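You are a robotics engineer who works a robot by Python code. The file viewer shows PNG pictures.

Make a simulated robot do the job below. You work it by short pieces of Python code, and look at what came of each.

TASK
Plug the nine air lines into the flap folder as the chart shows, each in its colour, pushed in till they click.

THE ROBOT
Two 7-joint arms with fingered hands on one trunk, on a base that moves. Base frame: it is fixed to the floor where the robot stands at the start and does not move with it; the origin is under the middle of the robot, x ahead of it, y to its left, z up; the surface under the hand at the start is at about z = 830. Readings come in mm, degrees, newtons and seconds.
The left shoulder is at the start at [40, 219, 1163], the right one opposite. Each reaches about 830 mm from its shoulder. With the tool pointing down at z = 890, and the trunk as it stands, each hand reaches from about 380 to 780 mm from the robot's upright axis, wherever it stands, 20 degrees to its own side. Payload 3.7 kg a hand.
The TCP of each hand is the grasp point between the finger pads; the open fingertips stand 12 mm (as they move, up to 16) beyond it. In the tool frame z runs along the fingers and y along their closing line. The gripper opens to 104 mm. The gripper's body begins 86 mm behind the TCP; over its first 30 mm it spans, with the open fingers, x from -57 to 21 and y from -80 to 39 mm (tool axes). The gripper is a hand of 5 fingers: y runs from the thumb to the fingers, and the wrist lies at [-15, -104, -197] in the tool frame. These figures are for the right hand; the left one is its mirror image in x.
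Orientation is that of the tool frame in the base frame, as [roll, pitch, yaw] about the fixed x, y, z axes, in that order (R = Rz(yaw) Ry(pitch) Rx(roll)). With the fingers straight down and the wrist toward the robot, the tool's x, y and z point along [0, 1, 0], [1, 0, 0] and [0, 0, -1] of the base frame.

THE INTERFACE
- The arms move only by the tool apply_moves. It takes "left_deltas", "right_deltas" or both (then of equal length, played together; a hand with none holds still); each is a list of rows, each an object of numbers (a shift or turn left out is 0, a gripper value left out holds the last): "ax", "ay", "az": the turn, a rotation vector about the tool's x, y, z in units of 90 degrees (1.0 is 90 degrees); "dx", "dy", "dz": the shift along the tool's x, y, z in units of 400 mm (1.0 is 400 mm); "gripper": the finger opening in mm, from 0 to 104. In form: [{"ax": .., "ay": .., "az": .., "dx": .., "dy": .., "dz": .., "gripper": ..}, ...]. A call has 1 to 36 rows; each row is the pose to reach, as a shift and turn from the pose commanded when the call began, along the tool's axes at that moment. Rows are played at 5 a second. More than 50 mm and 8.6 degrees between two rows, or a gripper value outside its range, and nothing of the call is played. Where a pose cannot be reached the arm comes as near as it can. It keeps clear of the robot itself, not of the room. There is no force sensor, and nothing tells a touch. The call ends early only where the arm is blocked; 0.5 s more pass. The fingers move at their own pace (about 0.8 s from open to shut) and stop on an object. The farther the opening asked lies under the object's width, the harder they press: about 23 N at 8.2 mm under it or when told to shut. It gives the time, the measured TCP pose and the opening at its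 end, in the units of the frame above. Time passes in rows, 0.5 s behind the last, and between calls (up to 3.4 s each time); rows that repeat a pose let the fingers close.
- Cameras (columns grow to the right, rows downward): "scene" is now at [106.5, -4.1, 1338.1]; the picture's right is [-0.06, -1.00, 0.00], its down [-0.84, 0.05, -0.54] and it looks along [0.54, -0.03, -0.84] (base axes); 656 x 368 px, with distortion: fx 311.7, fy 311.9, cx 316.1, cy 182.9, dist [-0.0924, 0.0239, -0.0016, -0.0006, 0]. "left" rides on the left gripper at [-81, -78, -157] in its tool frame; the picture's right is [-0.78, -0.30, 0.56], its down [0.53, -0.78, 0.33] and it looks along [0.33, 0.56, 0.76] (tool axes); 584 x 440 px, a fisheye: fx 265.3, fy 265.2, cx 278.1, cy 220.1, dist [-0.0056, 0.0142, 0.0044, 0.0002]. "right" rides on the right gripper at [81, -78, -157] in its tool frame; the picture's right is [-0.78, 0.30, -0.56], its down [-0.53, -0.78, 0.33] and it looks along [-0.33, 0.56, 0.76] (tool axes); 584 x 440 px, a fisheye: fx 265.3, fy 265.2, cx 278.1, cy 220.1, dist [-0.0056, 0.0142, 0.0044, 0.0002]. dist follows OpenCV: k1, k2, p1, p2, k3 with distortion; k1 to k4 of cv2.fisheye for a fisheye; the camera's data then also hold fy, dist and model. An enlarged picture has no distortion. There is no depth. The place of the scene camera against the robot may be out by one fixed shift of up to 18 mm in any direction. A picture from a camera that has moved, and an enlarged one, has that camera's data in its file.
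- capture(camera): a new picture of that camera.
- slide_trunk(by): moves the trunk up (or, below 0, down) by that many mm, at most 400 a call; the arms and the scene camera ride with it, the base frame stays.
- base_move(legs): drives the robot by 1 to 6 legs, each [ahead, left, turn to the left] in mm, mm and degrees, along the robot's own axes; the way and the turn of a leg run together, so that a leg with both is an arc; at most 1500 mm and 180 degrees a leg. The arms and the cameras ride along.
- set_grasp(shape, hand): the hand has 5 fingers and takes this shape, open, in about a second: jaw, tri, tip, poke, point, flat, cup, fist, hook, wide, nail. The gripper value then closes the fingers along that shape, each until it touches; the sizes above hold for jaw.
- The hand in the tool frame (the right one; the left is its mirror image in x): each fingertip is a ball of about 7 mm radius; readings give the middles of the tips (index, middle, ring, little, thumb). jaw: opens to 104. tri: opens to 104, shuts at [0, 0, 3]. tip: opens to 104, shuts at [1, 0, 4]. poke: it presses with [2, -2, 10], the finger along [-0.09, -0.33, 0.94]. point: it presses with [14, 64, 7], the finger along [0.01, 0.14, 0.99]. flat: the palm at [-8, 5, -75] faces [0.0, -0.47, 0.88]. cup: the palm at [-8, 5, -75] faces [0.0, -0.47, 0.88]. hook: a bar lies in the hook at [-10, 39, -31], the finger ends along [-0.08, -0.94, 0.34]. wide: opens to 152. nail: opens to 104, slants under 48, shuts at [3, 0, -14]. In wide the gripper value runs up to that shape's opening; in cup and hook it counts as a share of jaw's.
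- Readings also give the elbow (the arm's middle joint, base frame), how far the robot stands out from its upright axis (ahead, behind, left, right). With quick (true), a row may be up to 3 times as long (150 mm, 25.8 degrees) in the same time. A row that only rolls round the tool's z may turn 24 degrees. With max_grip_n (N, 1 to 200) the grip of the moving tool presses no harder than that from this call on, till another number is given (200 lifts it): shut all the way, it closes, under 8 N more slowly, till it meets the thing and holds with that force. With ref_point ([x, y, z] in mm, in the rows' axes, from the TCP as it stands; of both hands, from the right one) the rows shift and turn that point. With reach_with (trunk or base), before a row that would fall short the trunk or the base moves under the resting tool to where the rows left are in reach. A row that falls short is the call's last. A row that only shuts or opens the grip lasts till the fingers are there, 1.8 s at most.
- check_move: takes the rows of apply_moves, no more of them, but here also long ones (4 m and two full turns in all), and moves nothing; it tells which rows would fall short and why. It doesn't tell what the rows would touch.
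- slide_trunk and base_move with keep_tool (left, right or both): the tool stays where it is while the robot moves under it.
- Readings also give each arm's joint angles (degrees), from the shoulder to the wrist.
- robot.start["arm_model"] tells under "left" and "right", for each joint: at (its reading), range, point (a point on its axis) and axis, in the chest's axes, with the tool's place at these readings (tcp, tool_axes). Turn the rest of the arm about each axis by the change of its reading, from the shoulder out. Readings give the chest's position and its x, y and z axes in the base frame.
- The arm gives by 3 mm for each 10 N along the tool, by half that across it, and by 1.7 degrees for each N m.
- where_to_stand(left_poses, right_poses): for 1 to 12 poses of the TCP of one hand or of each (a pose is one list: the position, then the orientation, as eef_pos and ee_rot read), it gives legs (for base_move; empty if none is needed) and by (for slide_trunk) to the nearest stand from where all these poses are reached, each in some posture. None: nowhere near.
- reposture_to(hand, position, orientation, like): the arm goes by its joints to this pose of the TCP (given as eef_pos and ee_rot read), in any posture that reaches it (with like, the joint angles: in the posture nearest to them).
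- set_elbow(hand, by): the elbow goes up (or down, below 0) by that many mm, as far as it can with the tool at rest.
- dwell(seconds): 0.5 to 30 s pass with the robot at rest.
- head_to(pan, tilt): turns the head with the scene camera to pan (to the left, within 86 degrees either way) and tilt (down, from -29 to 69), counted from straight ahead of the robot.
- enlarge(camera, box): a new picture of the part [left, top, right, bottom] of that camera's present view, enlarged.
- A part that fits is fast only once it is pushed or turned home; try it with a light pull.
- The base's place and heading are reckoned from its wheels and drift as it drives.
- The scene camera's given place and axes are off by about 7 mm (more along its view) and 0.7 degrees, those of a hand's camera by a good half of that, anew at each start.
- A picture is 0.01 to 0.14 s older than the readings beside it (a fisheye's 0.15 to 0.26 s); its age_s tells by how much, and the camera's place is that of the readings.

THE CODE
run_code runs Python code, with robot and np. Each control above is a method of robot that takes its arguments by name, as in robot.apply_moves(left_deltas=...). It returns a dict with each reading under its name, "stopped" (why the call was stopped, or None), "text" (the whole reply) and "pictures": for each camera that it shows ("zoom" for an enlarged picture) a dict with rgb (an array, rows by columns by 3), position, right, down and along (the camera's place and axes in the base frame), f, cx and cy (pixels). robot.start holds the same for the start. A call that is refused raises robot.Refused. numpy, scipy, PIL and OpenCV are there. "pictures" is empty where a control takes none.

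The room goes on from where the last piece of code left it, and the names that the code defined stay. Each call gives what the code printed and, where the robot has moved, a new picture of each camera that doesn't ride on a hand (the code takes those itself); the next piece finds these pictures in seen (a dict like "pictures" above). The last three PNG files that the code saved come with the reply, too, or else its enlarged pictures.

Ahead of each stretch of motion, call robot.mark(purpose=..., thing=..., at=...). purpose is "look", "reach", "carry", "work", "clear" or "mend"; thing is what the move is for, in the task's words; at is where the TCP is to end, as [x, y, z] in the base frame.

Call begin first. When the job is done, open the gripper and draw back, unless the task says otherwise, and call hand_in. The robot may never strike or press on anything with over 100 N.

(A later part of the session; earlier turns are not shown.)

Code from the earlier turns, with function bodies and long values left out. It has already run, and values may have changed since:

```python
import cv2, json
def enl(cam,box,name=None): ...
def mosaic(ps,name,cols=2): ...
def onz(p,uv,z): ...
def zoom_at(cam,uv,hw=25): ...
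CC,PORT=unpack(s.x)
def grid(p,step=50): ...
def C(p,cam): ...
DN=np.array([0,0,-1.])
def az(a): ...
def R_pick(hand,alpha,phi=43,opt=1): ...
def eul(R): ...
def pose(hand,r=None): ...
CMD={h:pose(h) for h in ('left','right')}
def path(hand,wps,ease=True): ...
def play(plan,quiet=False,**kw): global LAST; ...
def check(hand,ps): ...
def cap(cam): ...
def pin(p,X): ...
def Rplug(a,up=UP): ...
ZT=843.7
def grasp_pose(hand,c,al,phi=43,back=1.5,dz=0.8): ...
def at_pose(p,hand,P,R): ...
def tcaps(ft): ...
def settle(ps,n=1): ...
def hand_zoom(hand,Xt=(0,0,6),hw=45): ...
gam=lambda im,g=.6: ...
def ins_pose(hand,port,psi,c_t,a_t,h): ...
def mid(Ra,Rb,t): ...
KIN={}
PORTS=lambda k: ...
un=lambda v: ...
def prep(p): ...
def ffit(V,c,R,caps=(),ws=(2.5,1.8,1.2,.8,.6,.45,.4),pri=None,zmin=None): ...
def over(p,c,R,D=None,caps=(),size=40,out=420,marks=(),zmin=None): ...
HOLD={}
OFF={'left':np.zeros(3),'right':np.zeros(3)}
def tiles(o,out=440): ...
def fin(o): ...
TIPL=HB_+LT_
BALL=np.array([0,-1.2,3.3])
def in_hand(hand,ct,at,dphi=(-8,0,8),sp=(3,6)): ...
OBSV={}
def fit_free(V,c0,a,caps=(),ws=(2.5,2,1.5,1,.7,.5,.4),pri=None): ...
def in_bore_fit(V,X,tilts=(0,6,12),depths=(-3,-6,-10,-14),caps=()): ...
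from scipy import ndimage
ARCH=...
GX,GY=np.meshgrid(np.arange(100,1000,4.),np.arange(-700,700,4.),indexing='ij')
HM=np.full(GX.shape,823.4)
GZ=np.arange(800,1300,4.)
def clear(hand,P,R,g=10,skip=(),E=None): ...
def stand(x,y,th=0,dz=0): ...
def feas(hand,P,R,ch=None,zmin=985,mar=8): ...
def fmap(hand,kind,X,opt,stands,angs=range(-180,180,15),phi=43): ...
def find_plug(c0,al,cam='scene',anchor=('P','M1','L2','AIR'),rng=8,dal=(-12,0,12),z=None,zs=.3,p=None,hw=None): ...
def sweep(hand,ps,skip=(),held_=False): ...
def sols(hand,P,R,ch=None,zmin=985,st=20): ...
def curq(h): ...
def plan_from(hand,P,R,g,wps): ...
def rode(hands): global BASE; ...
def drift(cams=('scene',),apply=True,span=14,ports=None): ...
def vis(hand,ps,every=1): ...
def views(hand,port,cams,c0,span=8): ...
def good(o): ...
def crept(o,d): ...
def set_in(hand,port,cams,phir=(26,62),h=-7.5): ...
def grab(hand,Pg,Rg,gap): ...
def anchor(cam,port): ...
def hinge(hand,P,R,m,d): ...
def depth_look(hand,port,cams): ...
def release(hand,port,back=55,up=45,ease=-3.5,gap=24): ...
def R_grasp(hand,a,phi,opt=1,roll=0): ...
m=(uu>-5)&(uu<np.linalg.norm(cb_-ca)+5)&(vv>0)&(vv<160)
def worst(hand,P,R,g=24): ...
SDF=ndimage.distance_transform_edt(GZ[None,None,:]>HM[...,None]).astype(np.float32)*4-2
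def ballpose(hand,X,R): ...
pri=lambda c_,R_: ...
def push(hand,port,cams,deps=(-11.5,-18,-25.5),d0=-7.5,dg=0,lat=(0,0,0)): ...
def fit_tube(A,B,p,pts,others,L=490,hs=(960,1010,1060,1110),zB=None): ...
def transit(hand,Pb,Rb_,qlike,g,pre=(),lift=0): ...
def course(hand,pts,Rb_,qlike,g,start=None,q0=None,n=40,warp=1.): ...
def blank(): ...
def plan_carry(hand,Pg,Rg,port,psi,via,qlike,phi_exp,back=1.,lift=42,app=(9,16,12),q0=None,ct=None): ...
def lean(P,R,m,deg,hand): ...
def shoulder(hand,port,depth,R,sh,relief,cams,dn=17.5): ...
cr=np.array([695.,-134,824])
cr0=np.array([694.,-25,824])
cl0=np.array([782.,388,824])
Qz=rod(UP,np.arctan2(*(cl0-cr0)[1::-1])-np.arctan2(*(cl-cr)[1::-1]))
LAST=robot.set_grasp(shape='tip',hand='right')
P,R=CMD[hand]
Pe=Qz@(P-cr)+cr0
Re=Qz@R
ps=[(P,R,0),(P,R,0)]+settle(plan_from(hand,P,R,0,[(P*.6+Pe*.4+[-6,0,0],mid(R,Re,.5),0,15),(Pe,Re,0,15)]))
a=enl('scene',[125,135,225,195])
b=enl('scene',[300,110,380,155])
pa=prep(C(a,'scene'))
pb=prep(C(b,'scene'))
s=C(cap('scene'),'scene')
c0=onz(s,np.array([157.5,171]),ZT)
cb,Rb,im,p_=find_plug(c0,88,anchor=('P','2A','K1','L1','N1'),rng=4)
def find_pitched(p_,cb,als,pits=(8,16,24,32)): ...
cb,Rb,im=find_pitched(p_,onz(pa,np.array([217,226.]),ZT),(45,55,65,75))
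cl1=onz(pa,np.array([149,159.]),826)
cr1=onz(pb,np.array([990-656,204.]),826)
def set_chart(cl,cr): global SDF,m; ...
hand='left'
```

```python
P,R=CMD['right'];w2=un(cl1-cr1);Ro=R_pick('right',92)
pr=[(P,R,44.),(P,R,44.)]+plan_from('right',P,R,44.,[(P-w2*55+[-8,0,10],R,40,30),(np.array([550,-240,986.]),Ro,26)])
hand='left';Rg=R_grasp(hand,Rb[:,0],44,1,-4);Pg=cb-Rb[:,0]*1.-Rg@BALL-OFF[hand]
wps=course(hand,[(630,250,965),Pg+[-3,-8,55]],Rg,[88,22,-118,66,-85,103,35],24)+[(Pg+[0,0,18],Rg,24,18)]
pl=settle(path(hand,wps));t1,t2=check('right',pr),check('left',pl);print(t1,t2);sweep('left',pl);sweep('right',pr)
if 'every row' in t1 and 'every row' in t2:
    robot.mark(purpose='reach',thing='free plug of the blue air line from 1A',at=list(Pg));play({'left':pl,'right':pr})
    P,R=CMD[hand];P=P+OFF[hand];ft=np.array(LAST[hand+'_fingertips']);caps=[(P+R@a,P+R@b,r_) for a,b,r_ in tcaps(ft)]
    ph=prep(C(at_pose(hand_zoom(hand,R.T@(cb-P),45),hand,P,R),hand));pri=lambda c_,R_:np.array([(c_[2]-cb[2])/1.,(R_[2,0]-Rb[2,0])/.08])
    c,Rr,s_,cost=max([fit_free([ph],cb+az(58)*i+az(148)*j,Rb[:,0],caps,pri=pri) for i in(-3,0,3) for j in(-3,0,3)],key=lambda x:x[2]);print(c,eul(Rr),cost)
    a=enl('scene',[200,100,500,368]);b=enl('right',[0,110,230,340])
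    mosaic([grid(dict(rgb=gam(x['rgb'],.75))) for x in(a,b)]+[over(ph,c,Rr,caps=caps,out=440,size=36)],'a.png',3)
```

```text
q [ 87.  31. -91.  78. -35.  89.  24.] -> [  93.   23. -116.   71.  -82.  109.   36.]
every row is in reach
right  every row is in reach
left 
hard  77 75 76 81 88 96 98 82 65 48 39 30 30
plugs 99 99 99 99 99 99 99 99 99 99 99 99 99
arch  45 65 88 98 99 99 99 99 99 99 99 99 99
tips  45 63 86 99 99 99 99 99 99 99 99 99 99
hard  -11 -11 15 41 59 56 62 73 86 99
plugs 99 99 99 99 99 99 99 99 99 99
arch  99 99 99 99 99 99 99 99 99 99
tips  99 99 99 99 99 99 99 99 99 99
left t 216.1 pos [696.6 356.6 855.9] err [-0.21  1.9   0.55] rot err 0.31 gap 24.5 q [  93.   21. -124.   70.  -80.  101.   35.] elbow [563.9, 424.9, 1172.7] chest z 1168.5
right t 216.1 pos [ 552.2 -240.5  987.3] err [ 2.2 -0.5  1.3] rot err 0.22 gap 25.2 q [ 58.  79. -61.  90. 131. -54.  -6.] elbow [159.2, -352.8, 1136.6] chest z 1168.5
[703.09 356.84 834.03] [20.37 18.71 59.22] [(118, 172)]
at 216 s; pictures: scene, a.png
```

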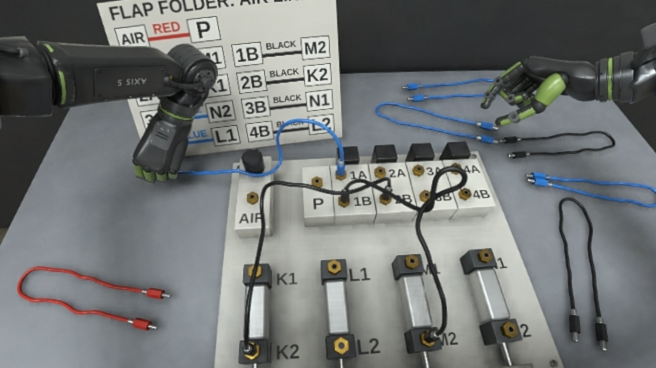

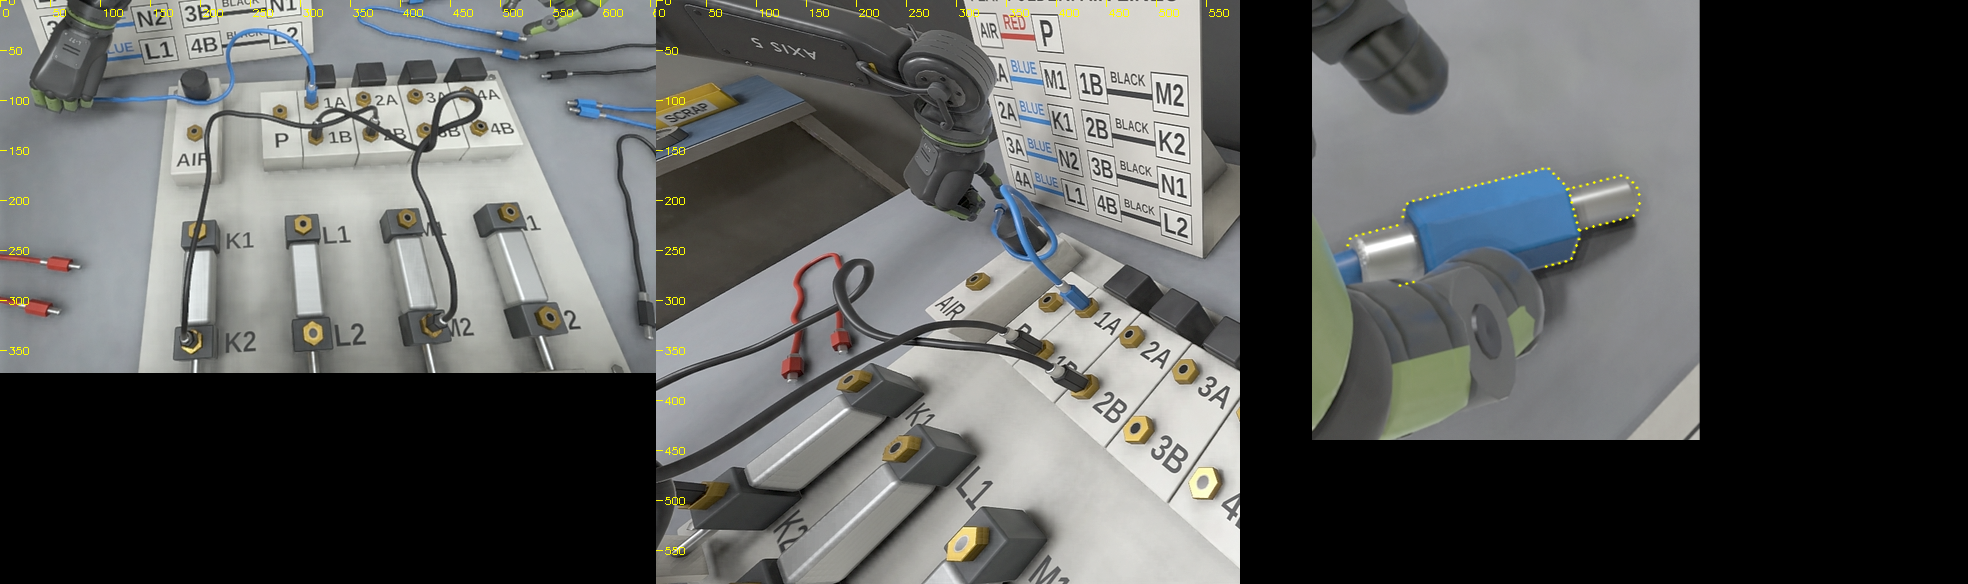

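```python
OBSV['right']=cap('right');pa=prep(C(a,'scene'));pb=prep(C(b,'right'));o6=np.array([656,0])
ARCH['2B']=fit_tube(PORT['2B']+[0,0,36],PORT['K2']+[0,0,36],pa,[(374,112),(365,108),(340,115),(320,125),(295,125),(260,118),(225,114),(213,122),(208,160),(200,220),(190,270),(187,320)],
  [(pb,np.array([(1052,368),(1020,355),(970,346),(915,343),(880,335),(850,315),(838,288),(842,267),(860,261),(870,275),(858,298),(820,318),(760,345),(700,365),(660,385)])-o6)],hs=(980,))
ARCH['1B']=fit_tube(PORT['1B']+[0,0,36],PORT['M2']+[0,0,36],pa,[(320,118),(335,111),(360,117),(390,135),(420,148),(445,128),(470,115),(479,103),(468,93),(450,98),(434,125),(420,155),(415,175),(428,210),(445,255),(454,295),(448,315)],
  [(pb,np.array([(1008,334),(980,326),(940,326),(900,340),(840,372),(780,405),(720,440),(660,470)])-o6)],hs=(1010,1060,1100))
fmap('left','ins',PORT['M1'],1,[(161.4,183.4,-12)],angs=range(-130,-10,10),phi=45);blank()
```

```text
cost 25.3 length 491
[[498, -46, 909], [500, -32, 938], [490, -10, 962], [477, 14, 984], [466, 46, 993], [479, 78, 992], [497, 107, 987], [511, 137, 979], [505, 152, 954], [475, 163, 945], [444, 170, 958], [412, 177, 970], [379, 189, 970], [348, 200, 958], [329, 210, 932]]
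cost 22.2 length 530
[[513, 24, 909], [504, 22, 942], [487, 15, 971], [463, 2, 992], [434, -9, 1007], [406, -22, 1024], [401, -36, 1054], [397, -46, 1087], [397, -25, 1113], [381, 2, 1108], [362, 16, 1083], [340, 9, 1057], [318, 0, 1031], [300, -8, 1002], [286, -15, 971], [278, -18, 937]]
left ins [382. -43. 885.] A
                 -130 -120 -110 -100  -90  -80  -70  -60  -50  -40  -30  -20
(161.4, 183.4, -12)   15   16   14   14   15   17   17   14    9    7    6    5
hard               18   18   19   18   18   19   18   18   19   19   19   19
plugs              17   37   52   62   55   49   44   40   36   32   31   30
arch              -20  -20  -20  -17   -6   -4    0   12   14    6    0   -5
arch len           99   99   99   99   50   30    0    0    0    0    0   65
at 216 s; pictures: a.png
```

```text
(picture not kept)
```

```python
hand='left';cb=np.array([702.8,356.8,835.]);Rb=Rr;Rg=R_grasp(hand,Rb[:,0],44,1,-4);Pg=cb-Rb[:,0]*1.-Rg@BALL-OFF[hand]
cps,ok=plan_carry(hand,Pg,Rg,'M1',-66,[(640,300,965),(545,205,1040),(425,95,1040),(378,28,975)],[88,12,-100,110,-70,40,50],44,app=(-6,22,12));vis(hand,cps,3)
for cam in('scene','right'): anchor(cam,'M1')
blank()
```

```text
q [  95.   21. -123.   68.  -78.  103.   34.] -> [  78.   17.  -98.  126. -121.   32.  138.]
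21 every row is in reach
left 
hard  32 46 80 99 99 99 99 99 99 99 99 99 99 99 99 89 62 54 49 44 44
plugs 99 99 99 99 99 99 99 99 99 99 99 99 99 99 99 78 59 57 55 55 55
arch  99 99 99 99 99 89 76 76 76 76 74 45 25 13 0 -6 -6 -2 0 3 3
tips  99 99 99 99 99 99 99 87 68 56 50 47 46 57 53 52 63 67 71 75 75
[701. 355. 849.] rear az -121 el 19 wrist [ 734.  224. 1027.] cam [ 762.  328. 1030.]
[658. 317. 942.] rear az -124 el 17 wrist [ 655.  205. 1135.] cam [ 682.  309. 1133.]
[ 583.  243. 1018.] rear az -127 el 23 wrist [ 543.  187. 1231.] cam [ 564.  289. 1205.]
[ 493.  157. 1054.] rear az -130 el 39 wrist [ 447.  177. 1272.] cam [ 459.  265. 1211.]
[ 411.   81. 1029.] rear az -134 el 60 wrist [ 390.  175. 1231.] cam [ 386.  235. 1142.]
[375.   9. 959.] rear az -140 el 82 wrist [ 399.  158. 1124.] cam [ 369.  190. 1026.]
[379. -34. 930.] rear az 124 el nan wrist [ 421.  128. 1077.] cam [381. 152. 980.]
scene M1 0.92 [-0.2 -0.1 -0. ]
right M1 0.79 [-3.7 -0.9  0.4]
at 216 s; pictures: scene, a.png
```

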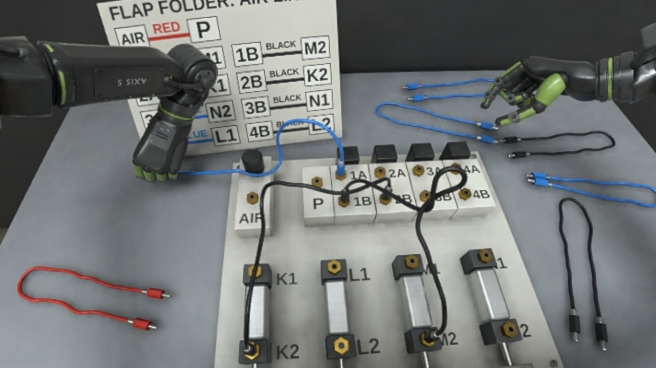

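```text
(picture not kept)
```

```python
Ph,Rh=ins_pose(hand,'M1',-70,*HOLD[hand],12);Ph=Ph-OFF[hand]
wps=[(Pg+[0,0,12],Rg,0,12),(Pg+[0,0,42],Rg,0,30),(np.array([645,300,960.]),mid(Rg,Rh,.3),0),(np.array([550,205,1030.]),mid(Rg,Rh,.62),0),(np.array([430,95,1030.]),mid(Rg,Rh,.92),0),(np.array([380,28,975.]),Rh,0),(Ph+[-4,22,12],Rh,0,28),(Ph,Rh,0,9)]
cps=settle(plan_from(hand,Pg,Rg,0,wps));t=check(hand,cps);print(len(cps),t);sweep(hand,cps,held_=True);vis(hand,cps,3)
if 'every row' in t:
    if grab(hand,Pg,Rg,24):
        robot.mark(purpose='carry',thing='blue air line plug to port M1',at=list(Ph));play({hand:cps})
        out=set_in(hand,'M1',('left','right'));mosaic(sum([tiles(o,400) for o in out],[]),'a.png',2)
    else: mosaic([in_hand(hand,*HOLD[hand])[2]],'a.png',1)
else: blank()
```

```text
21 every row is in reach
left 
hard  32 46 70 96 99 99 99 99 99 99 99 99 99 99 94 85 62 54 49 44 44
plugs 99 99 99 99 99 99 99 99 99 99 99 99 99 99 99 83 64 59 57 56 56
arch  99 99 99 99 99 99 99 99 85 64 57 59 53 23 6 2 -1 -4 -3 0 0
tips  99 99 99 99 99 99 99 96 73 40 25 35 41 50 50 50 61 66 70 75 75
[701. 355. 849.] rear az -121 el 19 wrist [ 734.  224. 1027.] cam [ 762.  328. 1030.]
[668. 322. 927.] rear az -116 el 31 wrist [ 720.  240. 1128.] cam [ 734.  344. 1107.]
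[601. 256. 993.] rear az -109 el 50 wrist [ 670.  257. 1205.] cam [ 663.  349. 1150.]
[ 514.  172. 1030.] rear az -103 el 69 wrist [ 584.  254. 1226.] cam [ 560.  320. 1144.]
[ 421.   83. 1020.] rear az -99 el 85 wrist [ 480.  227. 1181.] cam [ 444.  263. 1086.]
[378.   4. 956.] rear az -114 el nan wrist [ 432.  163. 1104.] cam [ 394.  190. 1007.]
[379. -34. 930.] rear az -114 el nan wrist [ 433.  125. 1077.] cam [395. 152. 980.]
left t 218.8 pos [700.7 356.9 841.2] err [-0.61  2.25  4.18] rot err 0.74 gap 6.7 q [  90.   20. -124.   65.  -80.  100.   34.] elbow [559.4, 415.6, 1160.1] chest z 1169.3
tips [-3.3  4.1  1.8 -0.6 -5.8  1.3]
in hand [ 0.13 -1.19  4.37] [-0.63 -0.09  0.77] phi 50.5 [(30, 129)] tips [-3.3  4.1  1.8 -0.6 -5.8  1.3] gap 6.7
at 219 s; pictures: scene, a.png
```

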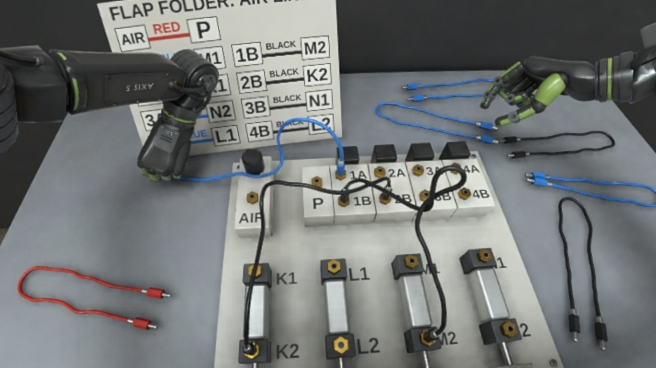

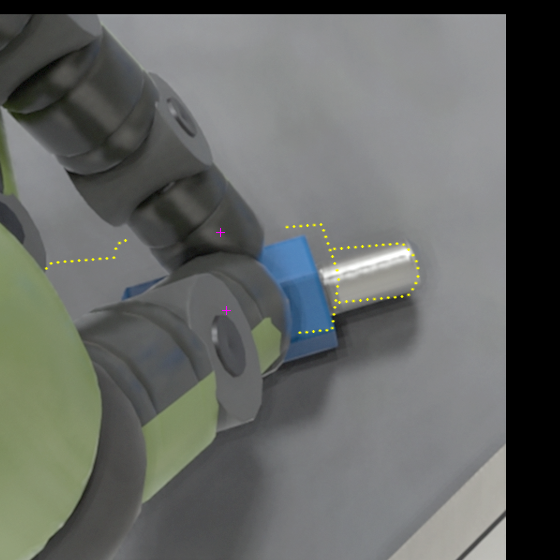

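```python
robot.mark(purpose='mend',thing='free plug of the blue air line from 1A',at=list(Pg))
P,R=CMD[hand];play({hand:[(P+[0,0,2],R,26.),(P+[0,0,1],R,26.),(P,R,26.)]})
def hand_fit(hand,c0,al,pits=(0,8,16),rng=4):
    P,R=CMD[hand];P=P+OFF[hand];ft=np.array(LAST[hand+'_fingertips']);caps=[(P+R@a,P+R@b,r_) for a,b,r_ in tcaps(ft)]
    ph=prep(C(at_pose(hand_zoom(hand,R.T@(c0-P),45),hand,P,R),hand));pri=lambda c_,R_:np.array([(c_[2]-max(827-TIPL*R_[2,0],830.1+12.9*abs(R_[2,0])))/.8]);out=[]
    for pit in pits:
        a_=az(al)*np.cos(np.radians(pit))+DN*np.sin(np.radians(pit));zc=max(827+TIPL*np.sin(np.radians(pit)),830.1+12.9*np.sin(np.radians(pit)))
        for i in(-rng,0,rng):
            for j in(-rng,0,rng): out.append(ffit([ph],np.r_[(c0+az(al)*i+az(al+90)*j)[:2],zc],Rplug(a_),caps,ws=(2.5,1.8,1.2,.7),pri=pri))
    out.sort(key=lambda x:-x[2]);c,Rr,s_,cost=max([fit_free([ph],c,Rr[:,0],caps,ws=(1.2,.8,.5,.4),pri=pri) for c,Rr,_,_ in out[:4]],key=lambda x:x[2])
    print('plug seen',c.round(1),eul(Rr).round(1),cost,'from the pinch (tool)',(R.T@(c-P)-BALL).round(1));return c,Rr,over(ph,c,Rr,caps=caps,out=480,size=36)
c,Rr,im=hand_fit(hand,cb,59);mosaic([im,gam(zoom_at('scene',(175,170),50)['rgb'],.8)],'a.png')
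```

```text
left t 219.9 pos [700.2 355.7 835.9] err [-1.11  1.05 -1.12] rot err 0.61 gap 25.6 q [  90.   20. -124.   65.  -80.  100.   34.] elbow [560.5, 418.5, 1159.7] chest z 1169.8
plug seen [704.2 354.7 834.2] [38.2 17.8 64.5] [(188, 249)] from the pinch (tool) [ 0.7 -2.2  1. ]
at 220 s; pictures: scene, a.png
```

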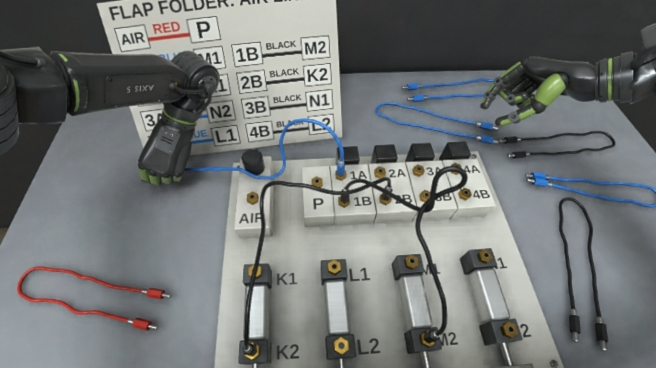

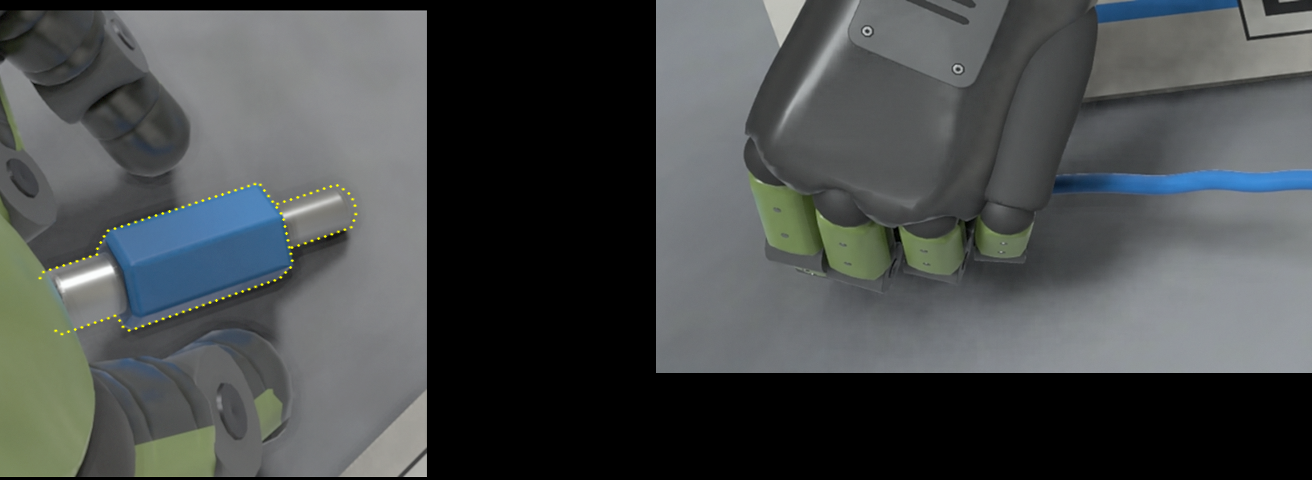

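```python
cb=np.array([703.5,355.,831.8]);Rb=Rr;Rg=R_grasp(hand,Rb[:,0],44,1,-2);Pg=cb-az(64.5)*1.-Rg@BALL-OFF[hand]
wps=[(Pg+[0,0,12],Rg,0,12),(Pg+[0,0,42],Rg,0,30),(np.array([645,300,960.]),mid(Rg,Rh,.3),0),(np.array([550,205,1030.]),mid(Rg,Rh,.62),0),(np.array([430,95,1030.]),mid(Rg,Rh,.92),0),(np.array([380,28,975.]),Rh,0),(Ph+[-4,22,12],Rh,0,28),(Ph,Rh,0,9)]
cps=settle(plan_from(hand,Pg,Rg,0,wps));t=check(hand,[(Pg,Rg,0)]+cps);print(len(cps),t)
def firm(hand):
    ft=np.array(LAST[hand+'_fingertips']);print('tips',ft[[0,4]].ravel());return ft[0][1]-ft[4][1]>16.3 and abs(ft[0][0]-ft[4][0])<4.5
if 'every row' in t:
    play({hand:[(Pg,Rg,26.),(Pg,Rg,26.),(Pg,Rg,0),(Pg,Rg,0)]},max_grip_n=200)
    if firm(hand):
        robot.mark(purpose='carry',thing='blue air line plug to port M1',at=list(Ph));play({hand:cps})
        out=set_in(hand,'M1',('left','right'));mosaic(sum([tiles(o,400) for o in out],[]),'a.png',2)
    else: mosaic([in_hand(hand,*HOLD[hand])[2]],'a.png',1)
else: blank()
```

```text
21 every row is in reach
left 
left t 221.8 pos [701.4 353.6 834.6] err [-0.78  1.08  1.08] rot err 0.43 gap 7.5 q [  88.   17. -124.   58.  -78.  103.   34.] elbow [561.1, 400.9, 1147.7] chest z 1169.8
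tips [ -0.7  10.1   2.7   1.8 -11.6   3.3]
left t 226.6 pos [380.8 -41.9 921.7] err [-0.03 -0.22 -3.85] rot err 0.45 gap 4.3 q [  90.   11. -110.  119. -116.   17.  138.] elbow [560.8, 365.6, 1162.7] chest z 1169.2
t 226.6 tip [0.9 0.9 9.6] tilt 7.4 phi 45.1 ct [-0.4 -1.   5. ] ay -0.13 [(120, 155), (84, 93)] q [0.66 0.73] sh [-2.6  1.2 -2.1] tips [ -1.1   8.8   3.8   3.2 -10.7   2.7] (3.3+0.3 s)
t 227.3 tip [ 1.1 -1.5  3.3] tilt 1.2 phi 46.3 ct [-0.1 -0.5  5.6] ay -0.12 [(115, 155), (51, 84)] q [0.51 0.64] sh [-1.4  1.1 -2.2] tips [ -1.1   8.8   3.8   3.2 -10.7   2.7] (3.3+0.1 s)
left t 228.7 pos [383.7 -40.2 907. ] err [ 1.36 -0.87 -1.92] rot err 0.35 gap 4.0 q [  95.    9. -121.  116. -106.    0.  133.] elbow [562.5, 356.7, 1191.5] chest z 1175.0
t 228.7 tip [ 0.1  0.2 -4.6] tilt 1.7 phi 46.4 ct [ 0.4 -0.4  5.1] ay -0.15 [(106, 128), (57, 72)] q [0.44 0.61] sh [-1.4  0.1  0.1] tips [ -1.1   8.8   3.8   3.6 -11.    2.1] (3.3+0.2 s)
at 229 s; pictures: scene, a.png
```

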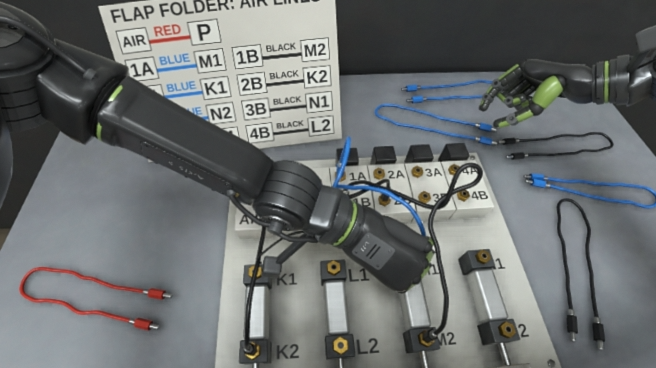

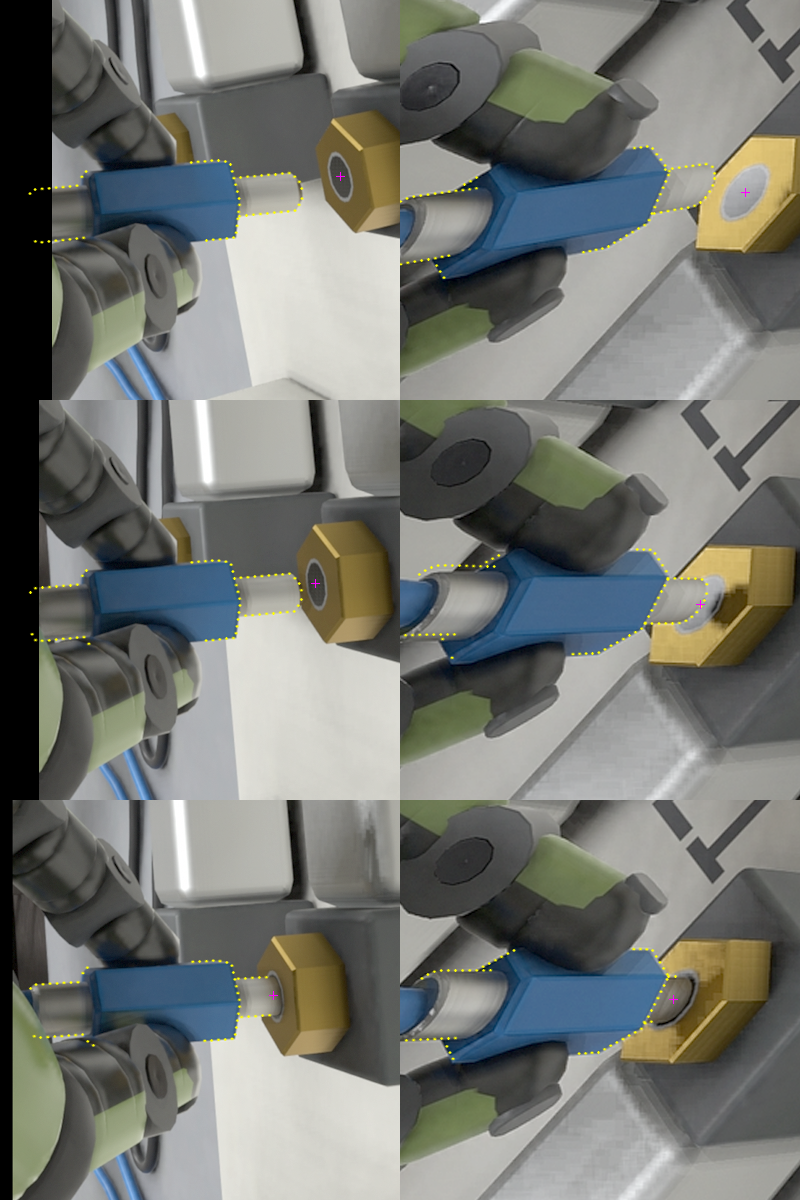

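```python
def push(hand,port,cams,deps=(-11.5,-18,-24,-28.5),d0=-7.5,dg=0,ln=5,side=1.0):
    P,R=CMD[hand];m_=np.array(LAST[hand+'_fingertips'])[[0,4]].mean(0);ps=[]
    for i,dep in enumerate(deps):
        t=(i+1)/len(deps);P2,R2=hinge(hand,P,R,m_,dg*min(1,(i+1)/max(1,len(deps)-2)));P2,R2=lean(P2,R2,m_,ln*t+1e-4,hand);ps.append((P2+[0,0,dep-d0]-un(R[:,1]*[1,1,0])*side*t,R2,0))
    t=check(hand,ps)
    if 'every row' not in t: print(t);return None
    robot.mark(purpose='work',thing=f'air line plug into port {port}',at=list(ps[-1][0]+[0,0,12]))
    play({hand:ps});return depth_look(hand,port,cams)
o=push(hand,'M1',('left','right'));mosaic(tiles(o,480),'a.png')
```

```text
left t 229.8 pos [383.4 -38.5 894.1] err [0.01 0.46 6.07] rot err 0.50 gap 4.1 q [  98.    5. -130.  112. -107.  -14.  139.] elbow [556.0, 336.3, 1205.4] chest z 1172.9
depth -13.7 axis [ 0.03  0.01 -1.  ] [(55, 66)] q [0.18 0.39] tips [-1.1  8.8  3.8  7.3 -8.4  1.9] along [np.float64(9.8), np.float64(7.1)] phi 46
at 230 s; pictures: scene, a.png
```

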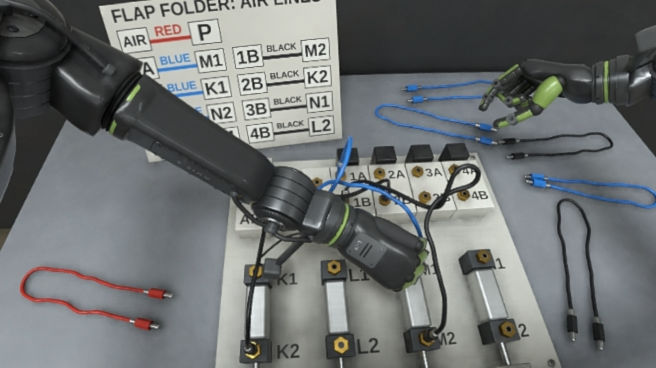

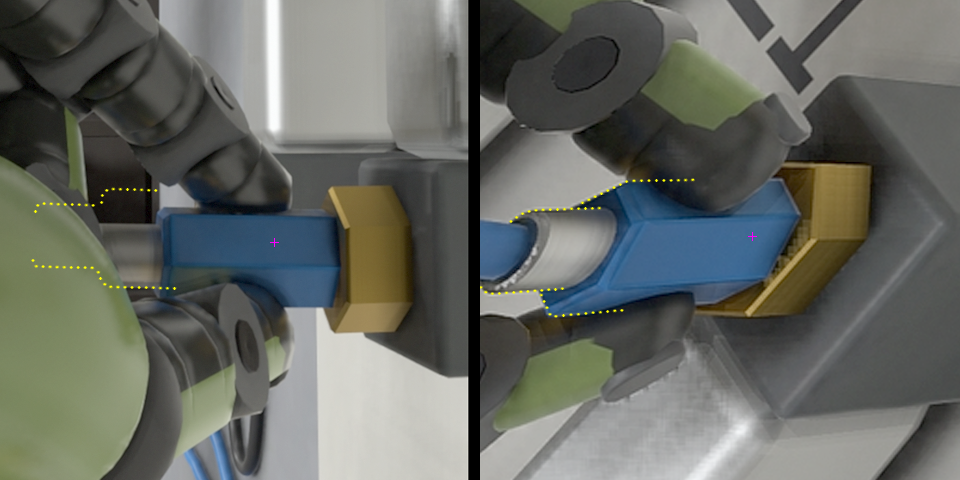

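```python
def depth_look(hand,port,cams):
    X=PORTS(port);c0=CMD[hand];e=pose(hand)[0]-c0[0]-OFF[hand];CMD[hand]=(c0[0]+[0,0,e[2]+1.5 if abs(e[2])>3.5 else 0],c0[1])
    try: o=views(hand,port,cams,X+[0,0,18],span=7)
    finally: CMD[hand]=c0
    V=[v for v,q in zip(o['V'],o['q']) if q>.25] or o['V']
    c,Rr,s_,cost=in_bore_fit(V,X,tilts=(0,6),depths=(-6,-9,-11.5,-14),caps=o['caps']);o.update(c=c,Rr=Rr,cost=cost,c1=c,R1=Rr,zmin=X[2]);fin(o)
    T=[o['P']+o['R']@o['ft'][i] for i in(0,4)]
    print('depth %.1f'%o['tip'][2],'axis',Rr[:,0].round(2),cost,'q',np.round(o['q'],2),'tips',o['ft'][[0,4]].ravel(),'along',[round(float((t-c)@Rr[:,0]),1) for t in T],'phi %.0f'%o['phi']);return o
def tug(hand,port,cams,up=12.):
    P,R=CMD[hand];play({hand:[(P+[0,0,d],R,0) for d in(up*.55,up,up)]});return depth_look(hand,port,cams)
o=tug(hand,'M1',('left','right'));tl=tiles(o,400)
if o['tip'][2]<-12.9:
    ps=release(hand,'M1',back=85,up=95,ease=-1.);t=check(hand,ps);print(t);sweep(hand,ps)
    if 'every row' in t: play({hand:ps})
s=C(cap('scene'),'scene');cs=onz(s,np.array([[155,293],[141,324.]]),ZT)
r1,Rr1,im1,p_=find_plug(cs[0],-112,anchor=('P','AIR','K1','N1','N2','3A'),rng=4);r2,Rr2,im2,_=find_plug(cs[1],-112,anchor=('P','AIR','K1','N1','N2','3A'),rng=4)
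mosaic(tl+[im1,im2],'a.png',4)
```

```text
left t 230.6 pos [384.3 -38.6 896.6] err [ 0.91  0.36 -3.43] rot err 0.44 gap 4.0 q [ 100.    4. -130.  113. -107.  -14.  140.] elbow [555.3, 334.4, 1212.0] chest z 1173.1
depth -13.7 axis [ 0.01 -0.01 -1.  ] [(77, 102), (55, 62)] q [0.29 0.38] tips [ -1.1   8.8   3.8   6.  -10.2   1.8] along [0.4, -1.6] phi 46
every row is in reach
left 
hard  22 22 38 61 78 99
plugs 11 11 22 48 82 99
arch  -3 -3 -10 -5 13 20
tips  86 86 79 71 61 52
left t 232.3 pos [372.1  46.7 992.1] err [ 0.4   1.47 -1.93] rot err 0.53 gap 24.6 q [ 119.   19. -132.  134. -109.  -16.  148.] elbow [530.5, 419.6, 1308.5] chest z 1175.3
scene tied to ['P', 'K1', 'N1', 'N2', '3A'] [-0.86  0.05 -0.15 -0.   -0.07  0.02]
plug [452.8 363.7 830.1] az -112.7 pitch -0.2 [(104, 127)]
scene tied to ['P', 'K1', 'N1', 'N2', '3A'] [-0.86  0.05 -0.15 -0.   -0.07  0.02]
plug [409.2 386.3 830.1] az -115.6 pitch -0.5 [(103, 129)]
at 232 s; pictures: scene, a.png
```

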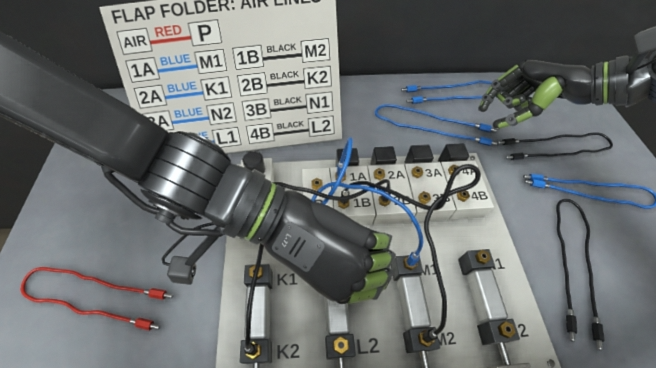

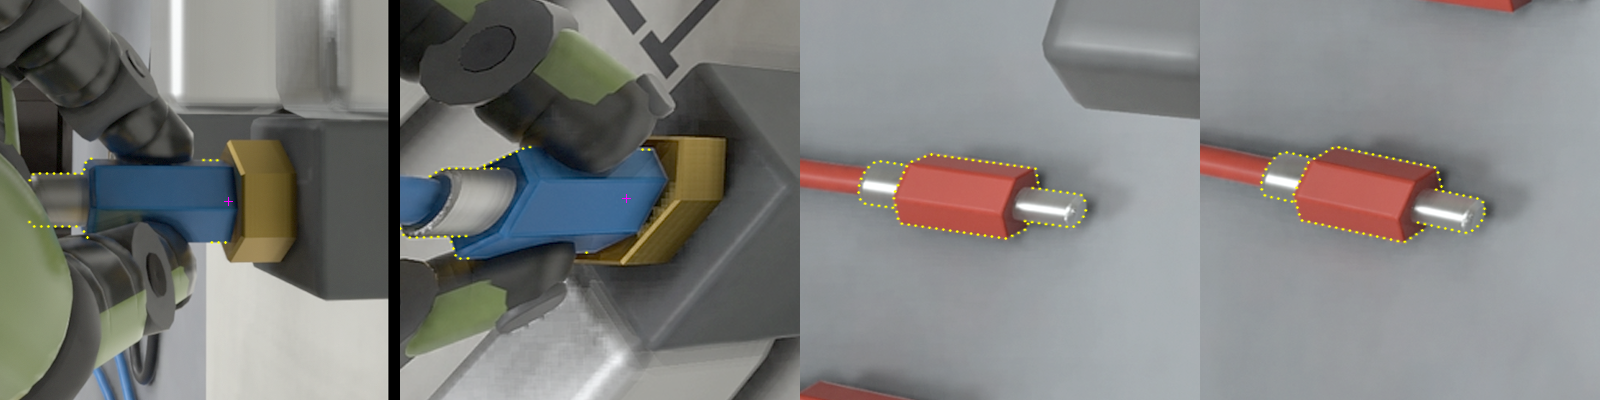

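```python
hand='left';cb,Rb=r1,Rr1;Pg,Rg=grasp_pose(hand,cb,eul(Rb)[2],42,back=1.,dz=.0);Pg=Pg-OFF[hand];sols(hand,Pg,Rg)
for ql in([70,75,-100,130,20,-35,110],[30,65,-50,130,50,-35,70]):
    wps=course(hand,[(400,130,1045),(440,270,1010),Pg+[0,5,60]],Rg,ql,24)+[(Pg+[0,0,20],Rg,24,20)]
    ps=settle(path(hand,wps));t=check(hand,ps);print(len(ps),t);sweep(hand,ps);vis(hand,ps,4)
blank()
```

```text
[-45.  41.  23. 127.  89. -52.  -4.] [138. 629. 998.]
   [-55.  57.  20. 127.  98. -34.  -6.] [ 176.  678. 1065.]
   [  27.   95.  -84.  127. -146.  -10. -109.] [ 306.  700. 1187.]
   [ -45.  108.  -23.  127. -104.  -26. -144.] [ 382.  669. 1228.]
   [ -60.  124.  -20.  127.  -93.  -44. -149.] [ 453.  616. 1248.]
   [ 27.  95. -84. 127.  34.  10.  71.] [ 306.  700. 1187.]
   [-45. 108. -23. 127.  76.  26.  36.] [ 382.  669. 1228.]
   [-60. 124. -20. 127.  87.  44.  31.] [ 453.  616. 1248.]
q [ 119.   19. -132.  133. -111.  -17.  149.] -> [  55.  105. -101.  134.  -30.   12.  139.]
22 left hand would fall short: row 4, 5, 6, 7, 8, 9, 10, 11, 12, 13, 14, 15, 16, 17, 18, 19, 20, 21, 22 (row 4: joint 4 at its end (1 is at the shoulder); short by 11.0 mm and 4.0 degrees; another posture of the arm reaches the last pose; with reach_with the robot looks for a place from which the rows are in reach)
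left 
hard  99 99 99 99 99 99 99 99 99 99 99 99 99 99 99 99 99 91 71 52 33 33
plugs 99 99 99 99 99 99 99 99 99 99 99 99 99 99 99 99 99 99 99 99 99 99
arch  35 53 63 64 62 63 66 72 80 90 93 98 99 99 99 99 99 99 99 99 99 99
tips  55 61 69 70 62 57 55 56 62 71 75 83 93 99 99 99 99 99 99 99 99 99
[ 377.   61. 1006.] rear az 21 el 80 wrist [ 453.  235. 1124.] cam [ 386.  251. 1041.]
[ 399.  128. 1044.] rear az 21 el 61 wrist [ 442.  324. 1143.] cam [ 350.  309. 1089.]
[ 423.  206. 1042.] rear az 26 el 42 wrist [ 433.  407. 1139.] cam [ 338.  360. 1121.]
[ 443.  282. 1001.] rear az 36 el 24 wrist [ 429.  477. 1110.] cam [ 353.  402. 1123.]
[453. 343. 932.] rear az 51 el 9 wrist [ 421.  525. 1058.] cam [ 384.  429. 1090.]
[456. 365. 851.] rear az 60 el 4 wrist [415. 538. 988.] cam [ 401.  437. 1022.]
q [ 119.   19. -132.  133. -111.  -17.  149.] -> [ 16. 107. -68. 134.  29.  12.  83.]
22 left hand would fall short: row 5, 6, 7, 8, 9, 10, 11, 12, 13, 14, 15, 16, 17, 18, 19, 20, 21, 22 (row 5: joint 4 at its end (1 is at the shoulder); short by 15.0 mm and 6.0 degrees; another posture of the arm reaches the last pose; with reach_with the robot looks for a place from which the rows are in reach)
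left 
hard  99 99 99 99 99 99 99 99 99 99 99 99 99 99 99 99 99 97 71 52 33 33
plugs 99 99 99 99 99 99 99 99 99 99 99 99 99 99 99 99 99 99 99 99 99 99
arch  34 52 59 58 60 58 60 63 70 78 88 95 99 99 99 99 99 99 99 99 99 99
tips  54 59 65 73 66 59 55 53 55 60 69 77 85 96 99 99 99 99 99 99 99 99
[ 376.   59. 1005.] rear az 25 el 79 wrist [ 455.  235. 1119.] cam [ 388.  249. 1036.]
[ 396.  117. 1041.] rear az 25 el 58 wrist [ 446.  319. 1123.] cam [ 353.  303. 1072.]
[ 418.  187. 1046.] rear az 28 el 38 wrist [ 436.  397. 1123.] cam [ 339.  351. 1112.]
[ 439.  265. 1014.] rear az 36 el 19 wrist [ 432.  470. 1103.] cam [ 355.  398. 1126.]
[452. 335. 943.] rear az 51 el 5 wrist [ 422.  525. 1058.] cam [ 386.  431. 1097.]
[456. 365. 851.] rear az 60 el 4 wrist [415. 538. 988.] cam [ 401.  437. 1022.]
at 232 s; pictures: scene, a.png
```

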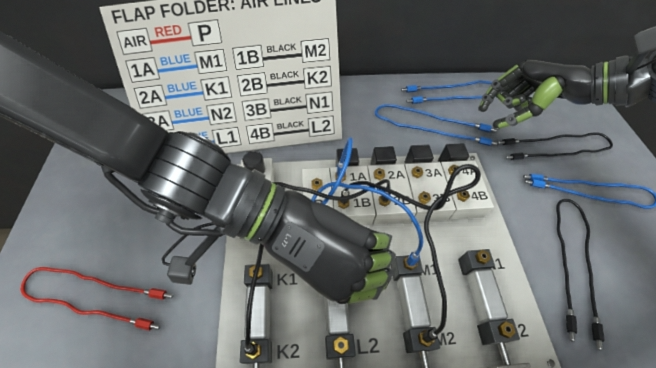

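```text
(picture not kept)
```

```python
S2=stand(120,40,-12);sols('left',Pg,Rg,S2);sols('left',*CMD['left'],S2);sols('right',*CMD['right'],S2,st=40)
robot.mark(purpose='reach',thing='red air line plug for P',at=list(Pg))
r=robot.base_move(legs=[[-12,-150,0]],keep_tool='both');LAST=r;print(r['stopped'],r['robot x, y, heading'],r['chest position']);rode([])
Tw=drift(('scene',));OBSV['right']=cap('right')
r1,Rr1,im1,p_=find_plug(Tw(r1),-113,anchor=('P','AIR','K1','N1','N2','3A'),rng=4)
a=enl('scene',[150,90,450,330]);b=enl('right',[0,110,230,340]);mosaic([grid(dict(rgb=gam(x['rgb'],.75))) for x in(a,b)],'a.png')
```

```text
[-48.  51.  37. 103. 116. -63. -27.] [ 129.  523. 1031.]
   [  89.   25.  130.  103.  -82. -105. -127.] [ 508.  330. 1153.]
   [ 102.   35.  137.  103.  -94.  -89. -127.] [ 487.  383. 1207.]
   [ 152.   70.  136.  103. -141.  -46. -104.] [ 321.  530. 1246.]
   [ -28.  110.  -44.  103. -141.  -46. -104.] [ 321.  530. 1246.]
   [ -50.  122.  -37.  103. -121.  -58. -117.] [ 387.  489. 1256.]
   [-48.  51.  37. 103. -64.  63. 153.] [ 129.  523. 1031.]
   [ 89.  25. 130. 103.  98. 105.  53.] [ 508.  330. 1153.]
   [  85.  106. -127.  103.  -21.   41.  123.] [ 197.  564. 1162.]
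   [102.  35. 137. 103.  86.  89.  53.] [ 487.  383. 1207.]
   [ 21. 102. -78. 103.  11.  39.  98.] [ 255.  556. 1213.]
   [152.  70. 136. 103.  39.  46.  76.] [ 321.  530. 1246.]
   [-28. 110. -44. 103.  39.  46.  76.] [ 321.  530. 1246.]
   [-50. 122. -37. 103.  59.  58.  63.] [ 387.  489. 1256.]
   [ 33.  56. -37. 138. 117. -64. -97.] [ 368.  474. 1022.]
   [  64.   67.  -73.  138.  130.  -48. -110.] [ 389.  497. 1112.]
   [ 108.   64. -122.  138.  152.  -36. -132.] [ 406.  487. 1206.]
   [ 33.  56. -37. 138. -63.  64.  83.] [ 368.  474. 1022.]
   [ 64.  67. -73. 138. -50.  48.  70.] [ 389.  497. 1112.]
   [ 108.   64. -122.  138.  -28.   36.   48.] [ 406.  487. 1206.]
   [-49. 129.  29. 138.   6.  32.  14.] [ 417.  446. 1291.]
   [ 48.  63. -46. 106.  98. -50.  28.] [ 175. -480. 1076.]
   [ 119.   63. -137.  106.  147.  -21.   -2.] [ 196. -482. 1232.]
   [  48.   63.  -46.  106.  -82.   50. -152.] [ 175. -480. 1076.]
None [131.5, 101.1, -12.2] [136.4, 98.8, 1172.7]
left t 235.1 pos [371.8  45.9 990.7] err [ 0.1   0.67 -3.33] rot err 0.67 gap 24.6 q [ 127.   34. -146.  138. -140.  -24.  168.] elbow [474.9, 420.8, 1323.3] chest z 1172.7
right t 235.1 pos [ 550.  -238.9  985.6] err [ 0.   1.1 -0.4] rot err 0.30 gap 25.0 q [ 62.  74. -66. 101. 118. -44.  11.] elbow [160.8, -436.3, 1131.5] chest z 1172.7
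drift [ 0.01 -0.8  -0.06 -0.06] {'Ps': np.float64(0.2), '1Bs': np.float64(0.1), '2As': np.float64(0.1), '3As': np.float64(0.2), '4As': np.float64(0.0), '4Bs': np.float64(0.1), 'K1s': np.float64(0.1), 'L2s': np.float64(0.2), 'N1s': np.float64(0.2), 'N2s': np.float64(0.2)}
scene tied to ['P', 'K1', 'N1', 'N2', '3A'] [-0.46  0.25 -0.25 -0.02 -0.06 -0.01]
plug [453.3 362.8 830.1] az -112.9 pitch -0.2 [(104, 124)]
at 235 s; pictures: scene, a.png
```

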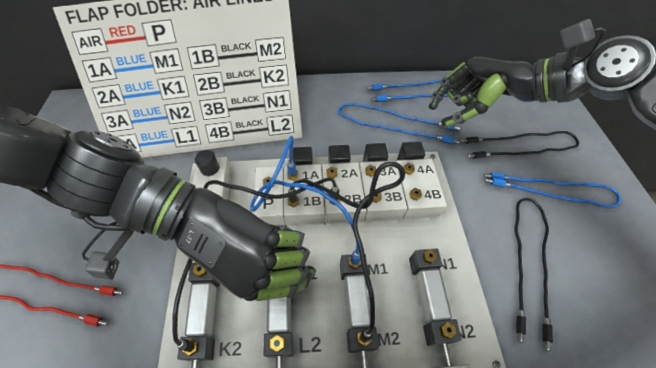

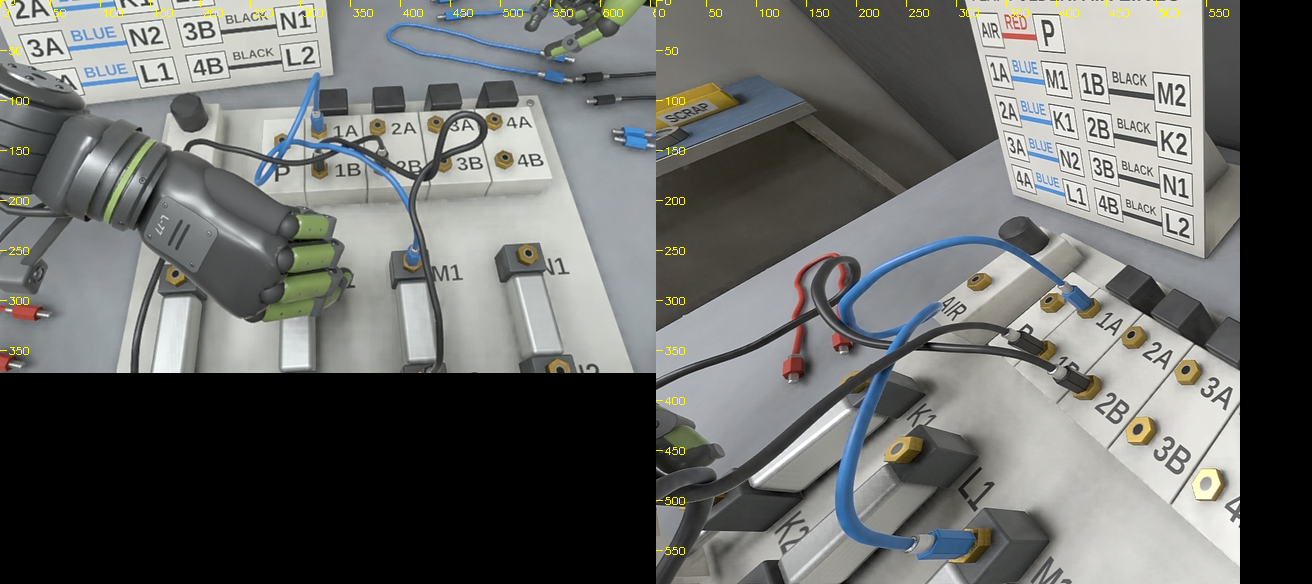

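```python
pa=prep(C(a,'scene'));pb=prep(C(b,'right'))
ARCH['1A']=fit_tube(PORT['1A']+[0,0,36],PORT['M1']+[0,0,36],pa,[(318,105),(317,75),(305,95),(285,130),(265,160),(258,180),(268,178),(280,158),(295,144),(325,145),(365,160),(398,185),(412,215),(414,240)],
  [(pb,np.array([(1058,283),(1030,260),(990,241),(950,242),(900,255),(862,277),(845,305),(855,330),(885,335),(920,322),(938,306),(915,325),(885,370),(858,420),(843,480),(850,525),(880,541),(905,543)])-o6)],hs=(980,1020,1060))
hand='left';cb,Rb=r1,Rr1;Pg,Rg=grasp_pose(hand,cb,eul(Rb)[2],42,back=1.,dz=.0);Pg=Pg-OFF[hand];sols(hand,Pg+[0,0,60],Rg)
P,R=CMD[hand];q0=curq(hand)
print(check(hand,path(hand,[(P+[25,15,55],R,24)])))
blank()
```

```text
cost 83.5 length 597
[[567, 12, 909], [567, 9, 943], [561, 9, 977], [539, 14, 1003], [521, 24, 1014], [518, 42, 985], [508, 56, 972], [482, 66, 992], [453, 80, 1004], [443, 66, 1026], [463, 42, 1017], [476, 25, 989], [491, 16, 959], [480, 1, 959], [456, -10, 981], [427, -29, 982], [399, -39, 965], [385, -41, 934]]
   [-55.  51.  44. 121. 111. -58. -11.] [ 127.  584. 1053.]
   [ 125.  129. -136.  121.  111.  -58.  -11.] [ 127.  584. 1053.]
   [ 103.  118. -128.  121.  127.  -42.  -23.] [ 152.  613. 1133.]
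   [  98.   14.  126.  121.  -84. -107. -132.] [ 534.  334. 1204.]
   [  65.  110. -105.  121.  156.  -31.  -46.] [ 199.  620. 1207.]
   [ 112.   25.  132.  121.  -93.  -89. -132.] [ 510.  393. 1266.]
   [ 126.   37.  136.  121. -102.  -71. -130.] [ 464.  457. 1306.]
   [ 162.   60.  130.  121. -132.  -39. -110.] [ 332.  570. 1307.]
   [ -18.  120.  -50.  121. -132.  -39. -110.] [ 332.  570. 1307.]
   [ 141.   49.  136.  121. -114.  -54. -123.] [ 403.  518. 1321.]
   [ -39.  131.  -44.  121. -114.  -54. -123.] [ 403.  518. 1321.]
   [ 103.  118. -128.  121.  -53.   42.  157.] [ 152.  613. 1133.]
   [ 98.  14. 126. 121.  96. 107.  48.] [ 534.  334. 1204.]
   [  65.  110. -105.  121.  -24.   31.  134.] [ 199.  620. 1207.]
   [112.  25. 132. 121.  87.  89.  48.] [ 510.  393. 1266.]
   [ 17. 111. -70. 121.  16.  29.  97.] [ 261.  605. 1268.]
   [126.  37. 136. 121.  78.  71.  50.] [ 464.  457. 1306.]
   [162.  60. 130. 121.  48.  39.  70.] [ 332.  570. 1307.]
   [-18. 120. -50. 121.  48.  39.  70.] [ 332.  570. 1307.]
   [141.  49. 136. 121.  66.  54.  57.] [ 403.  518. 1321.]
   [-39. 131. -44. 121.  66.  54.  57.] [ 403.  518. 1321.]
left hand would fall short: row 1, 2 (row 1: joint 3, 7 at its end (1 is at the shoulder); short by 18.0 mm and 0.0 degrees; another posture of the arm reaches the last pose; with reach_with the robot looks for a place from which the rows are in reach)
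left
at 235 s; pictures: scene, a.png
```

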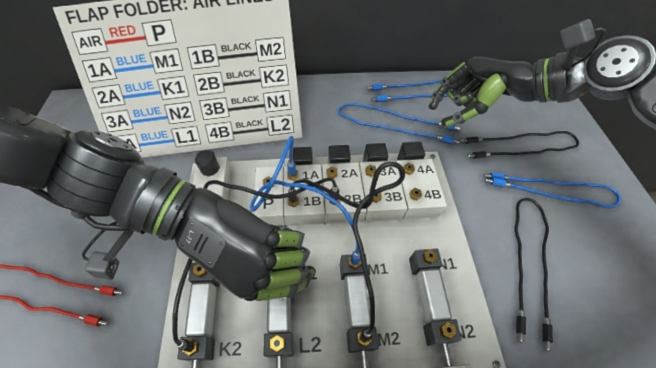

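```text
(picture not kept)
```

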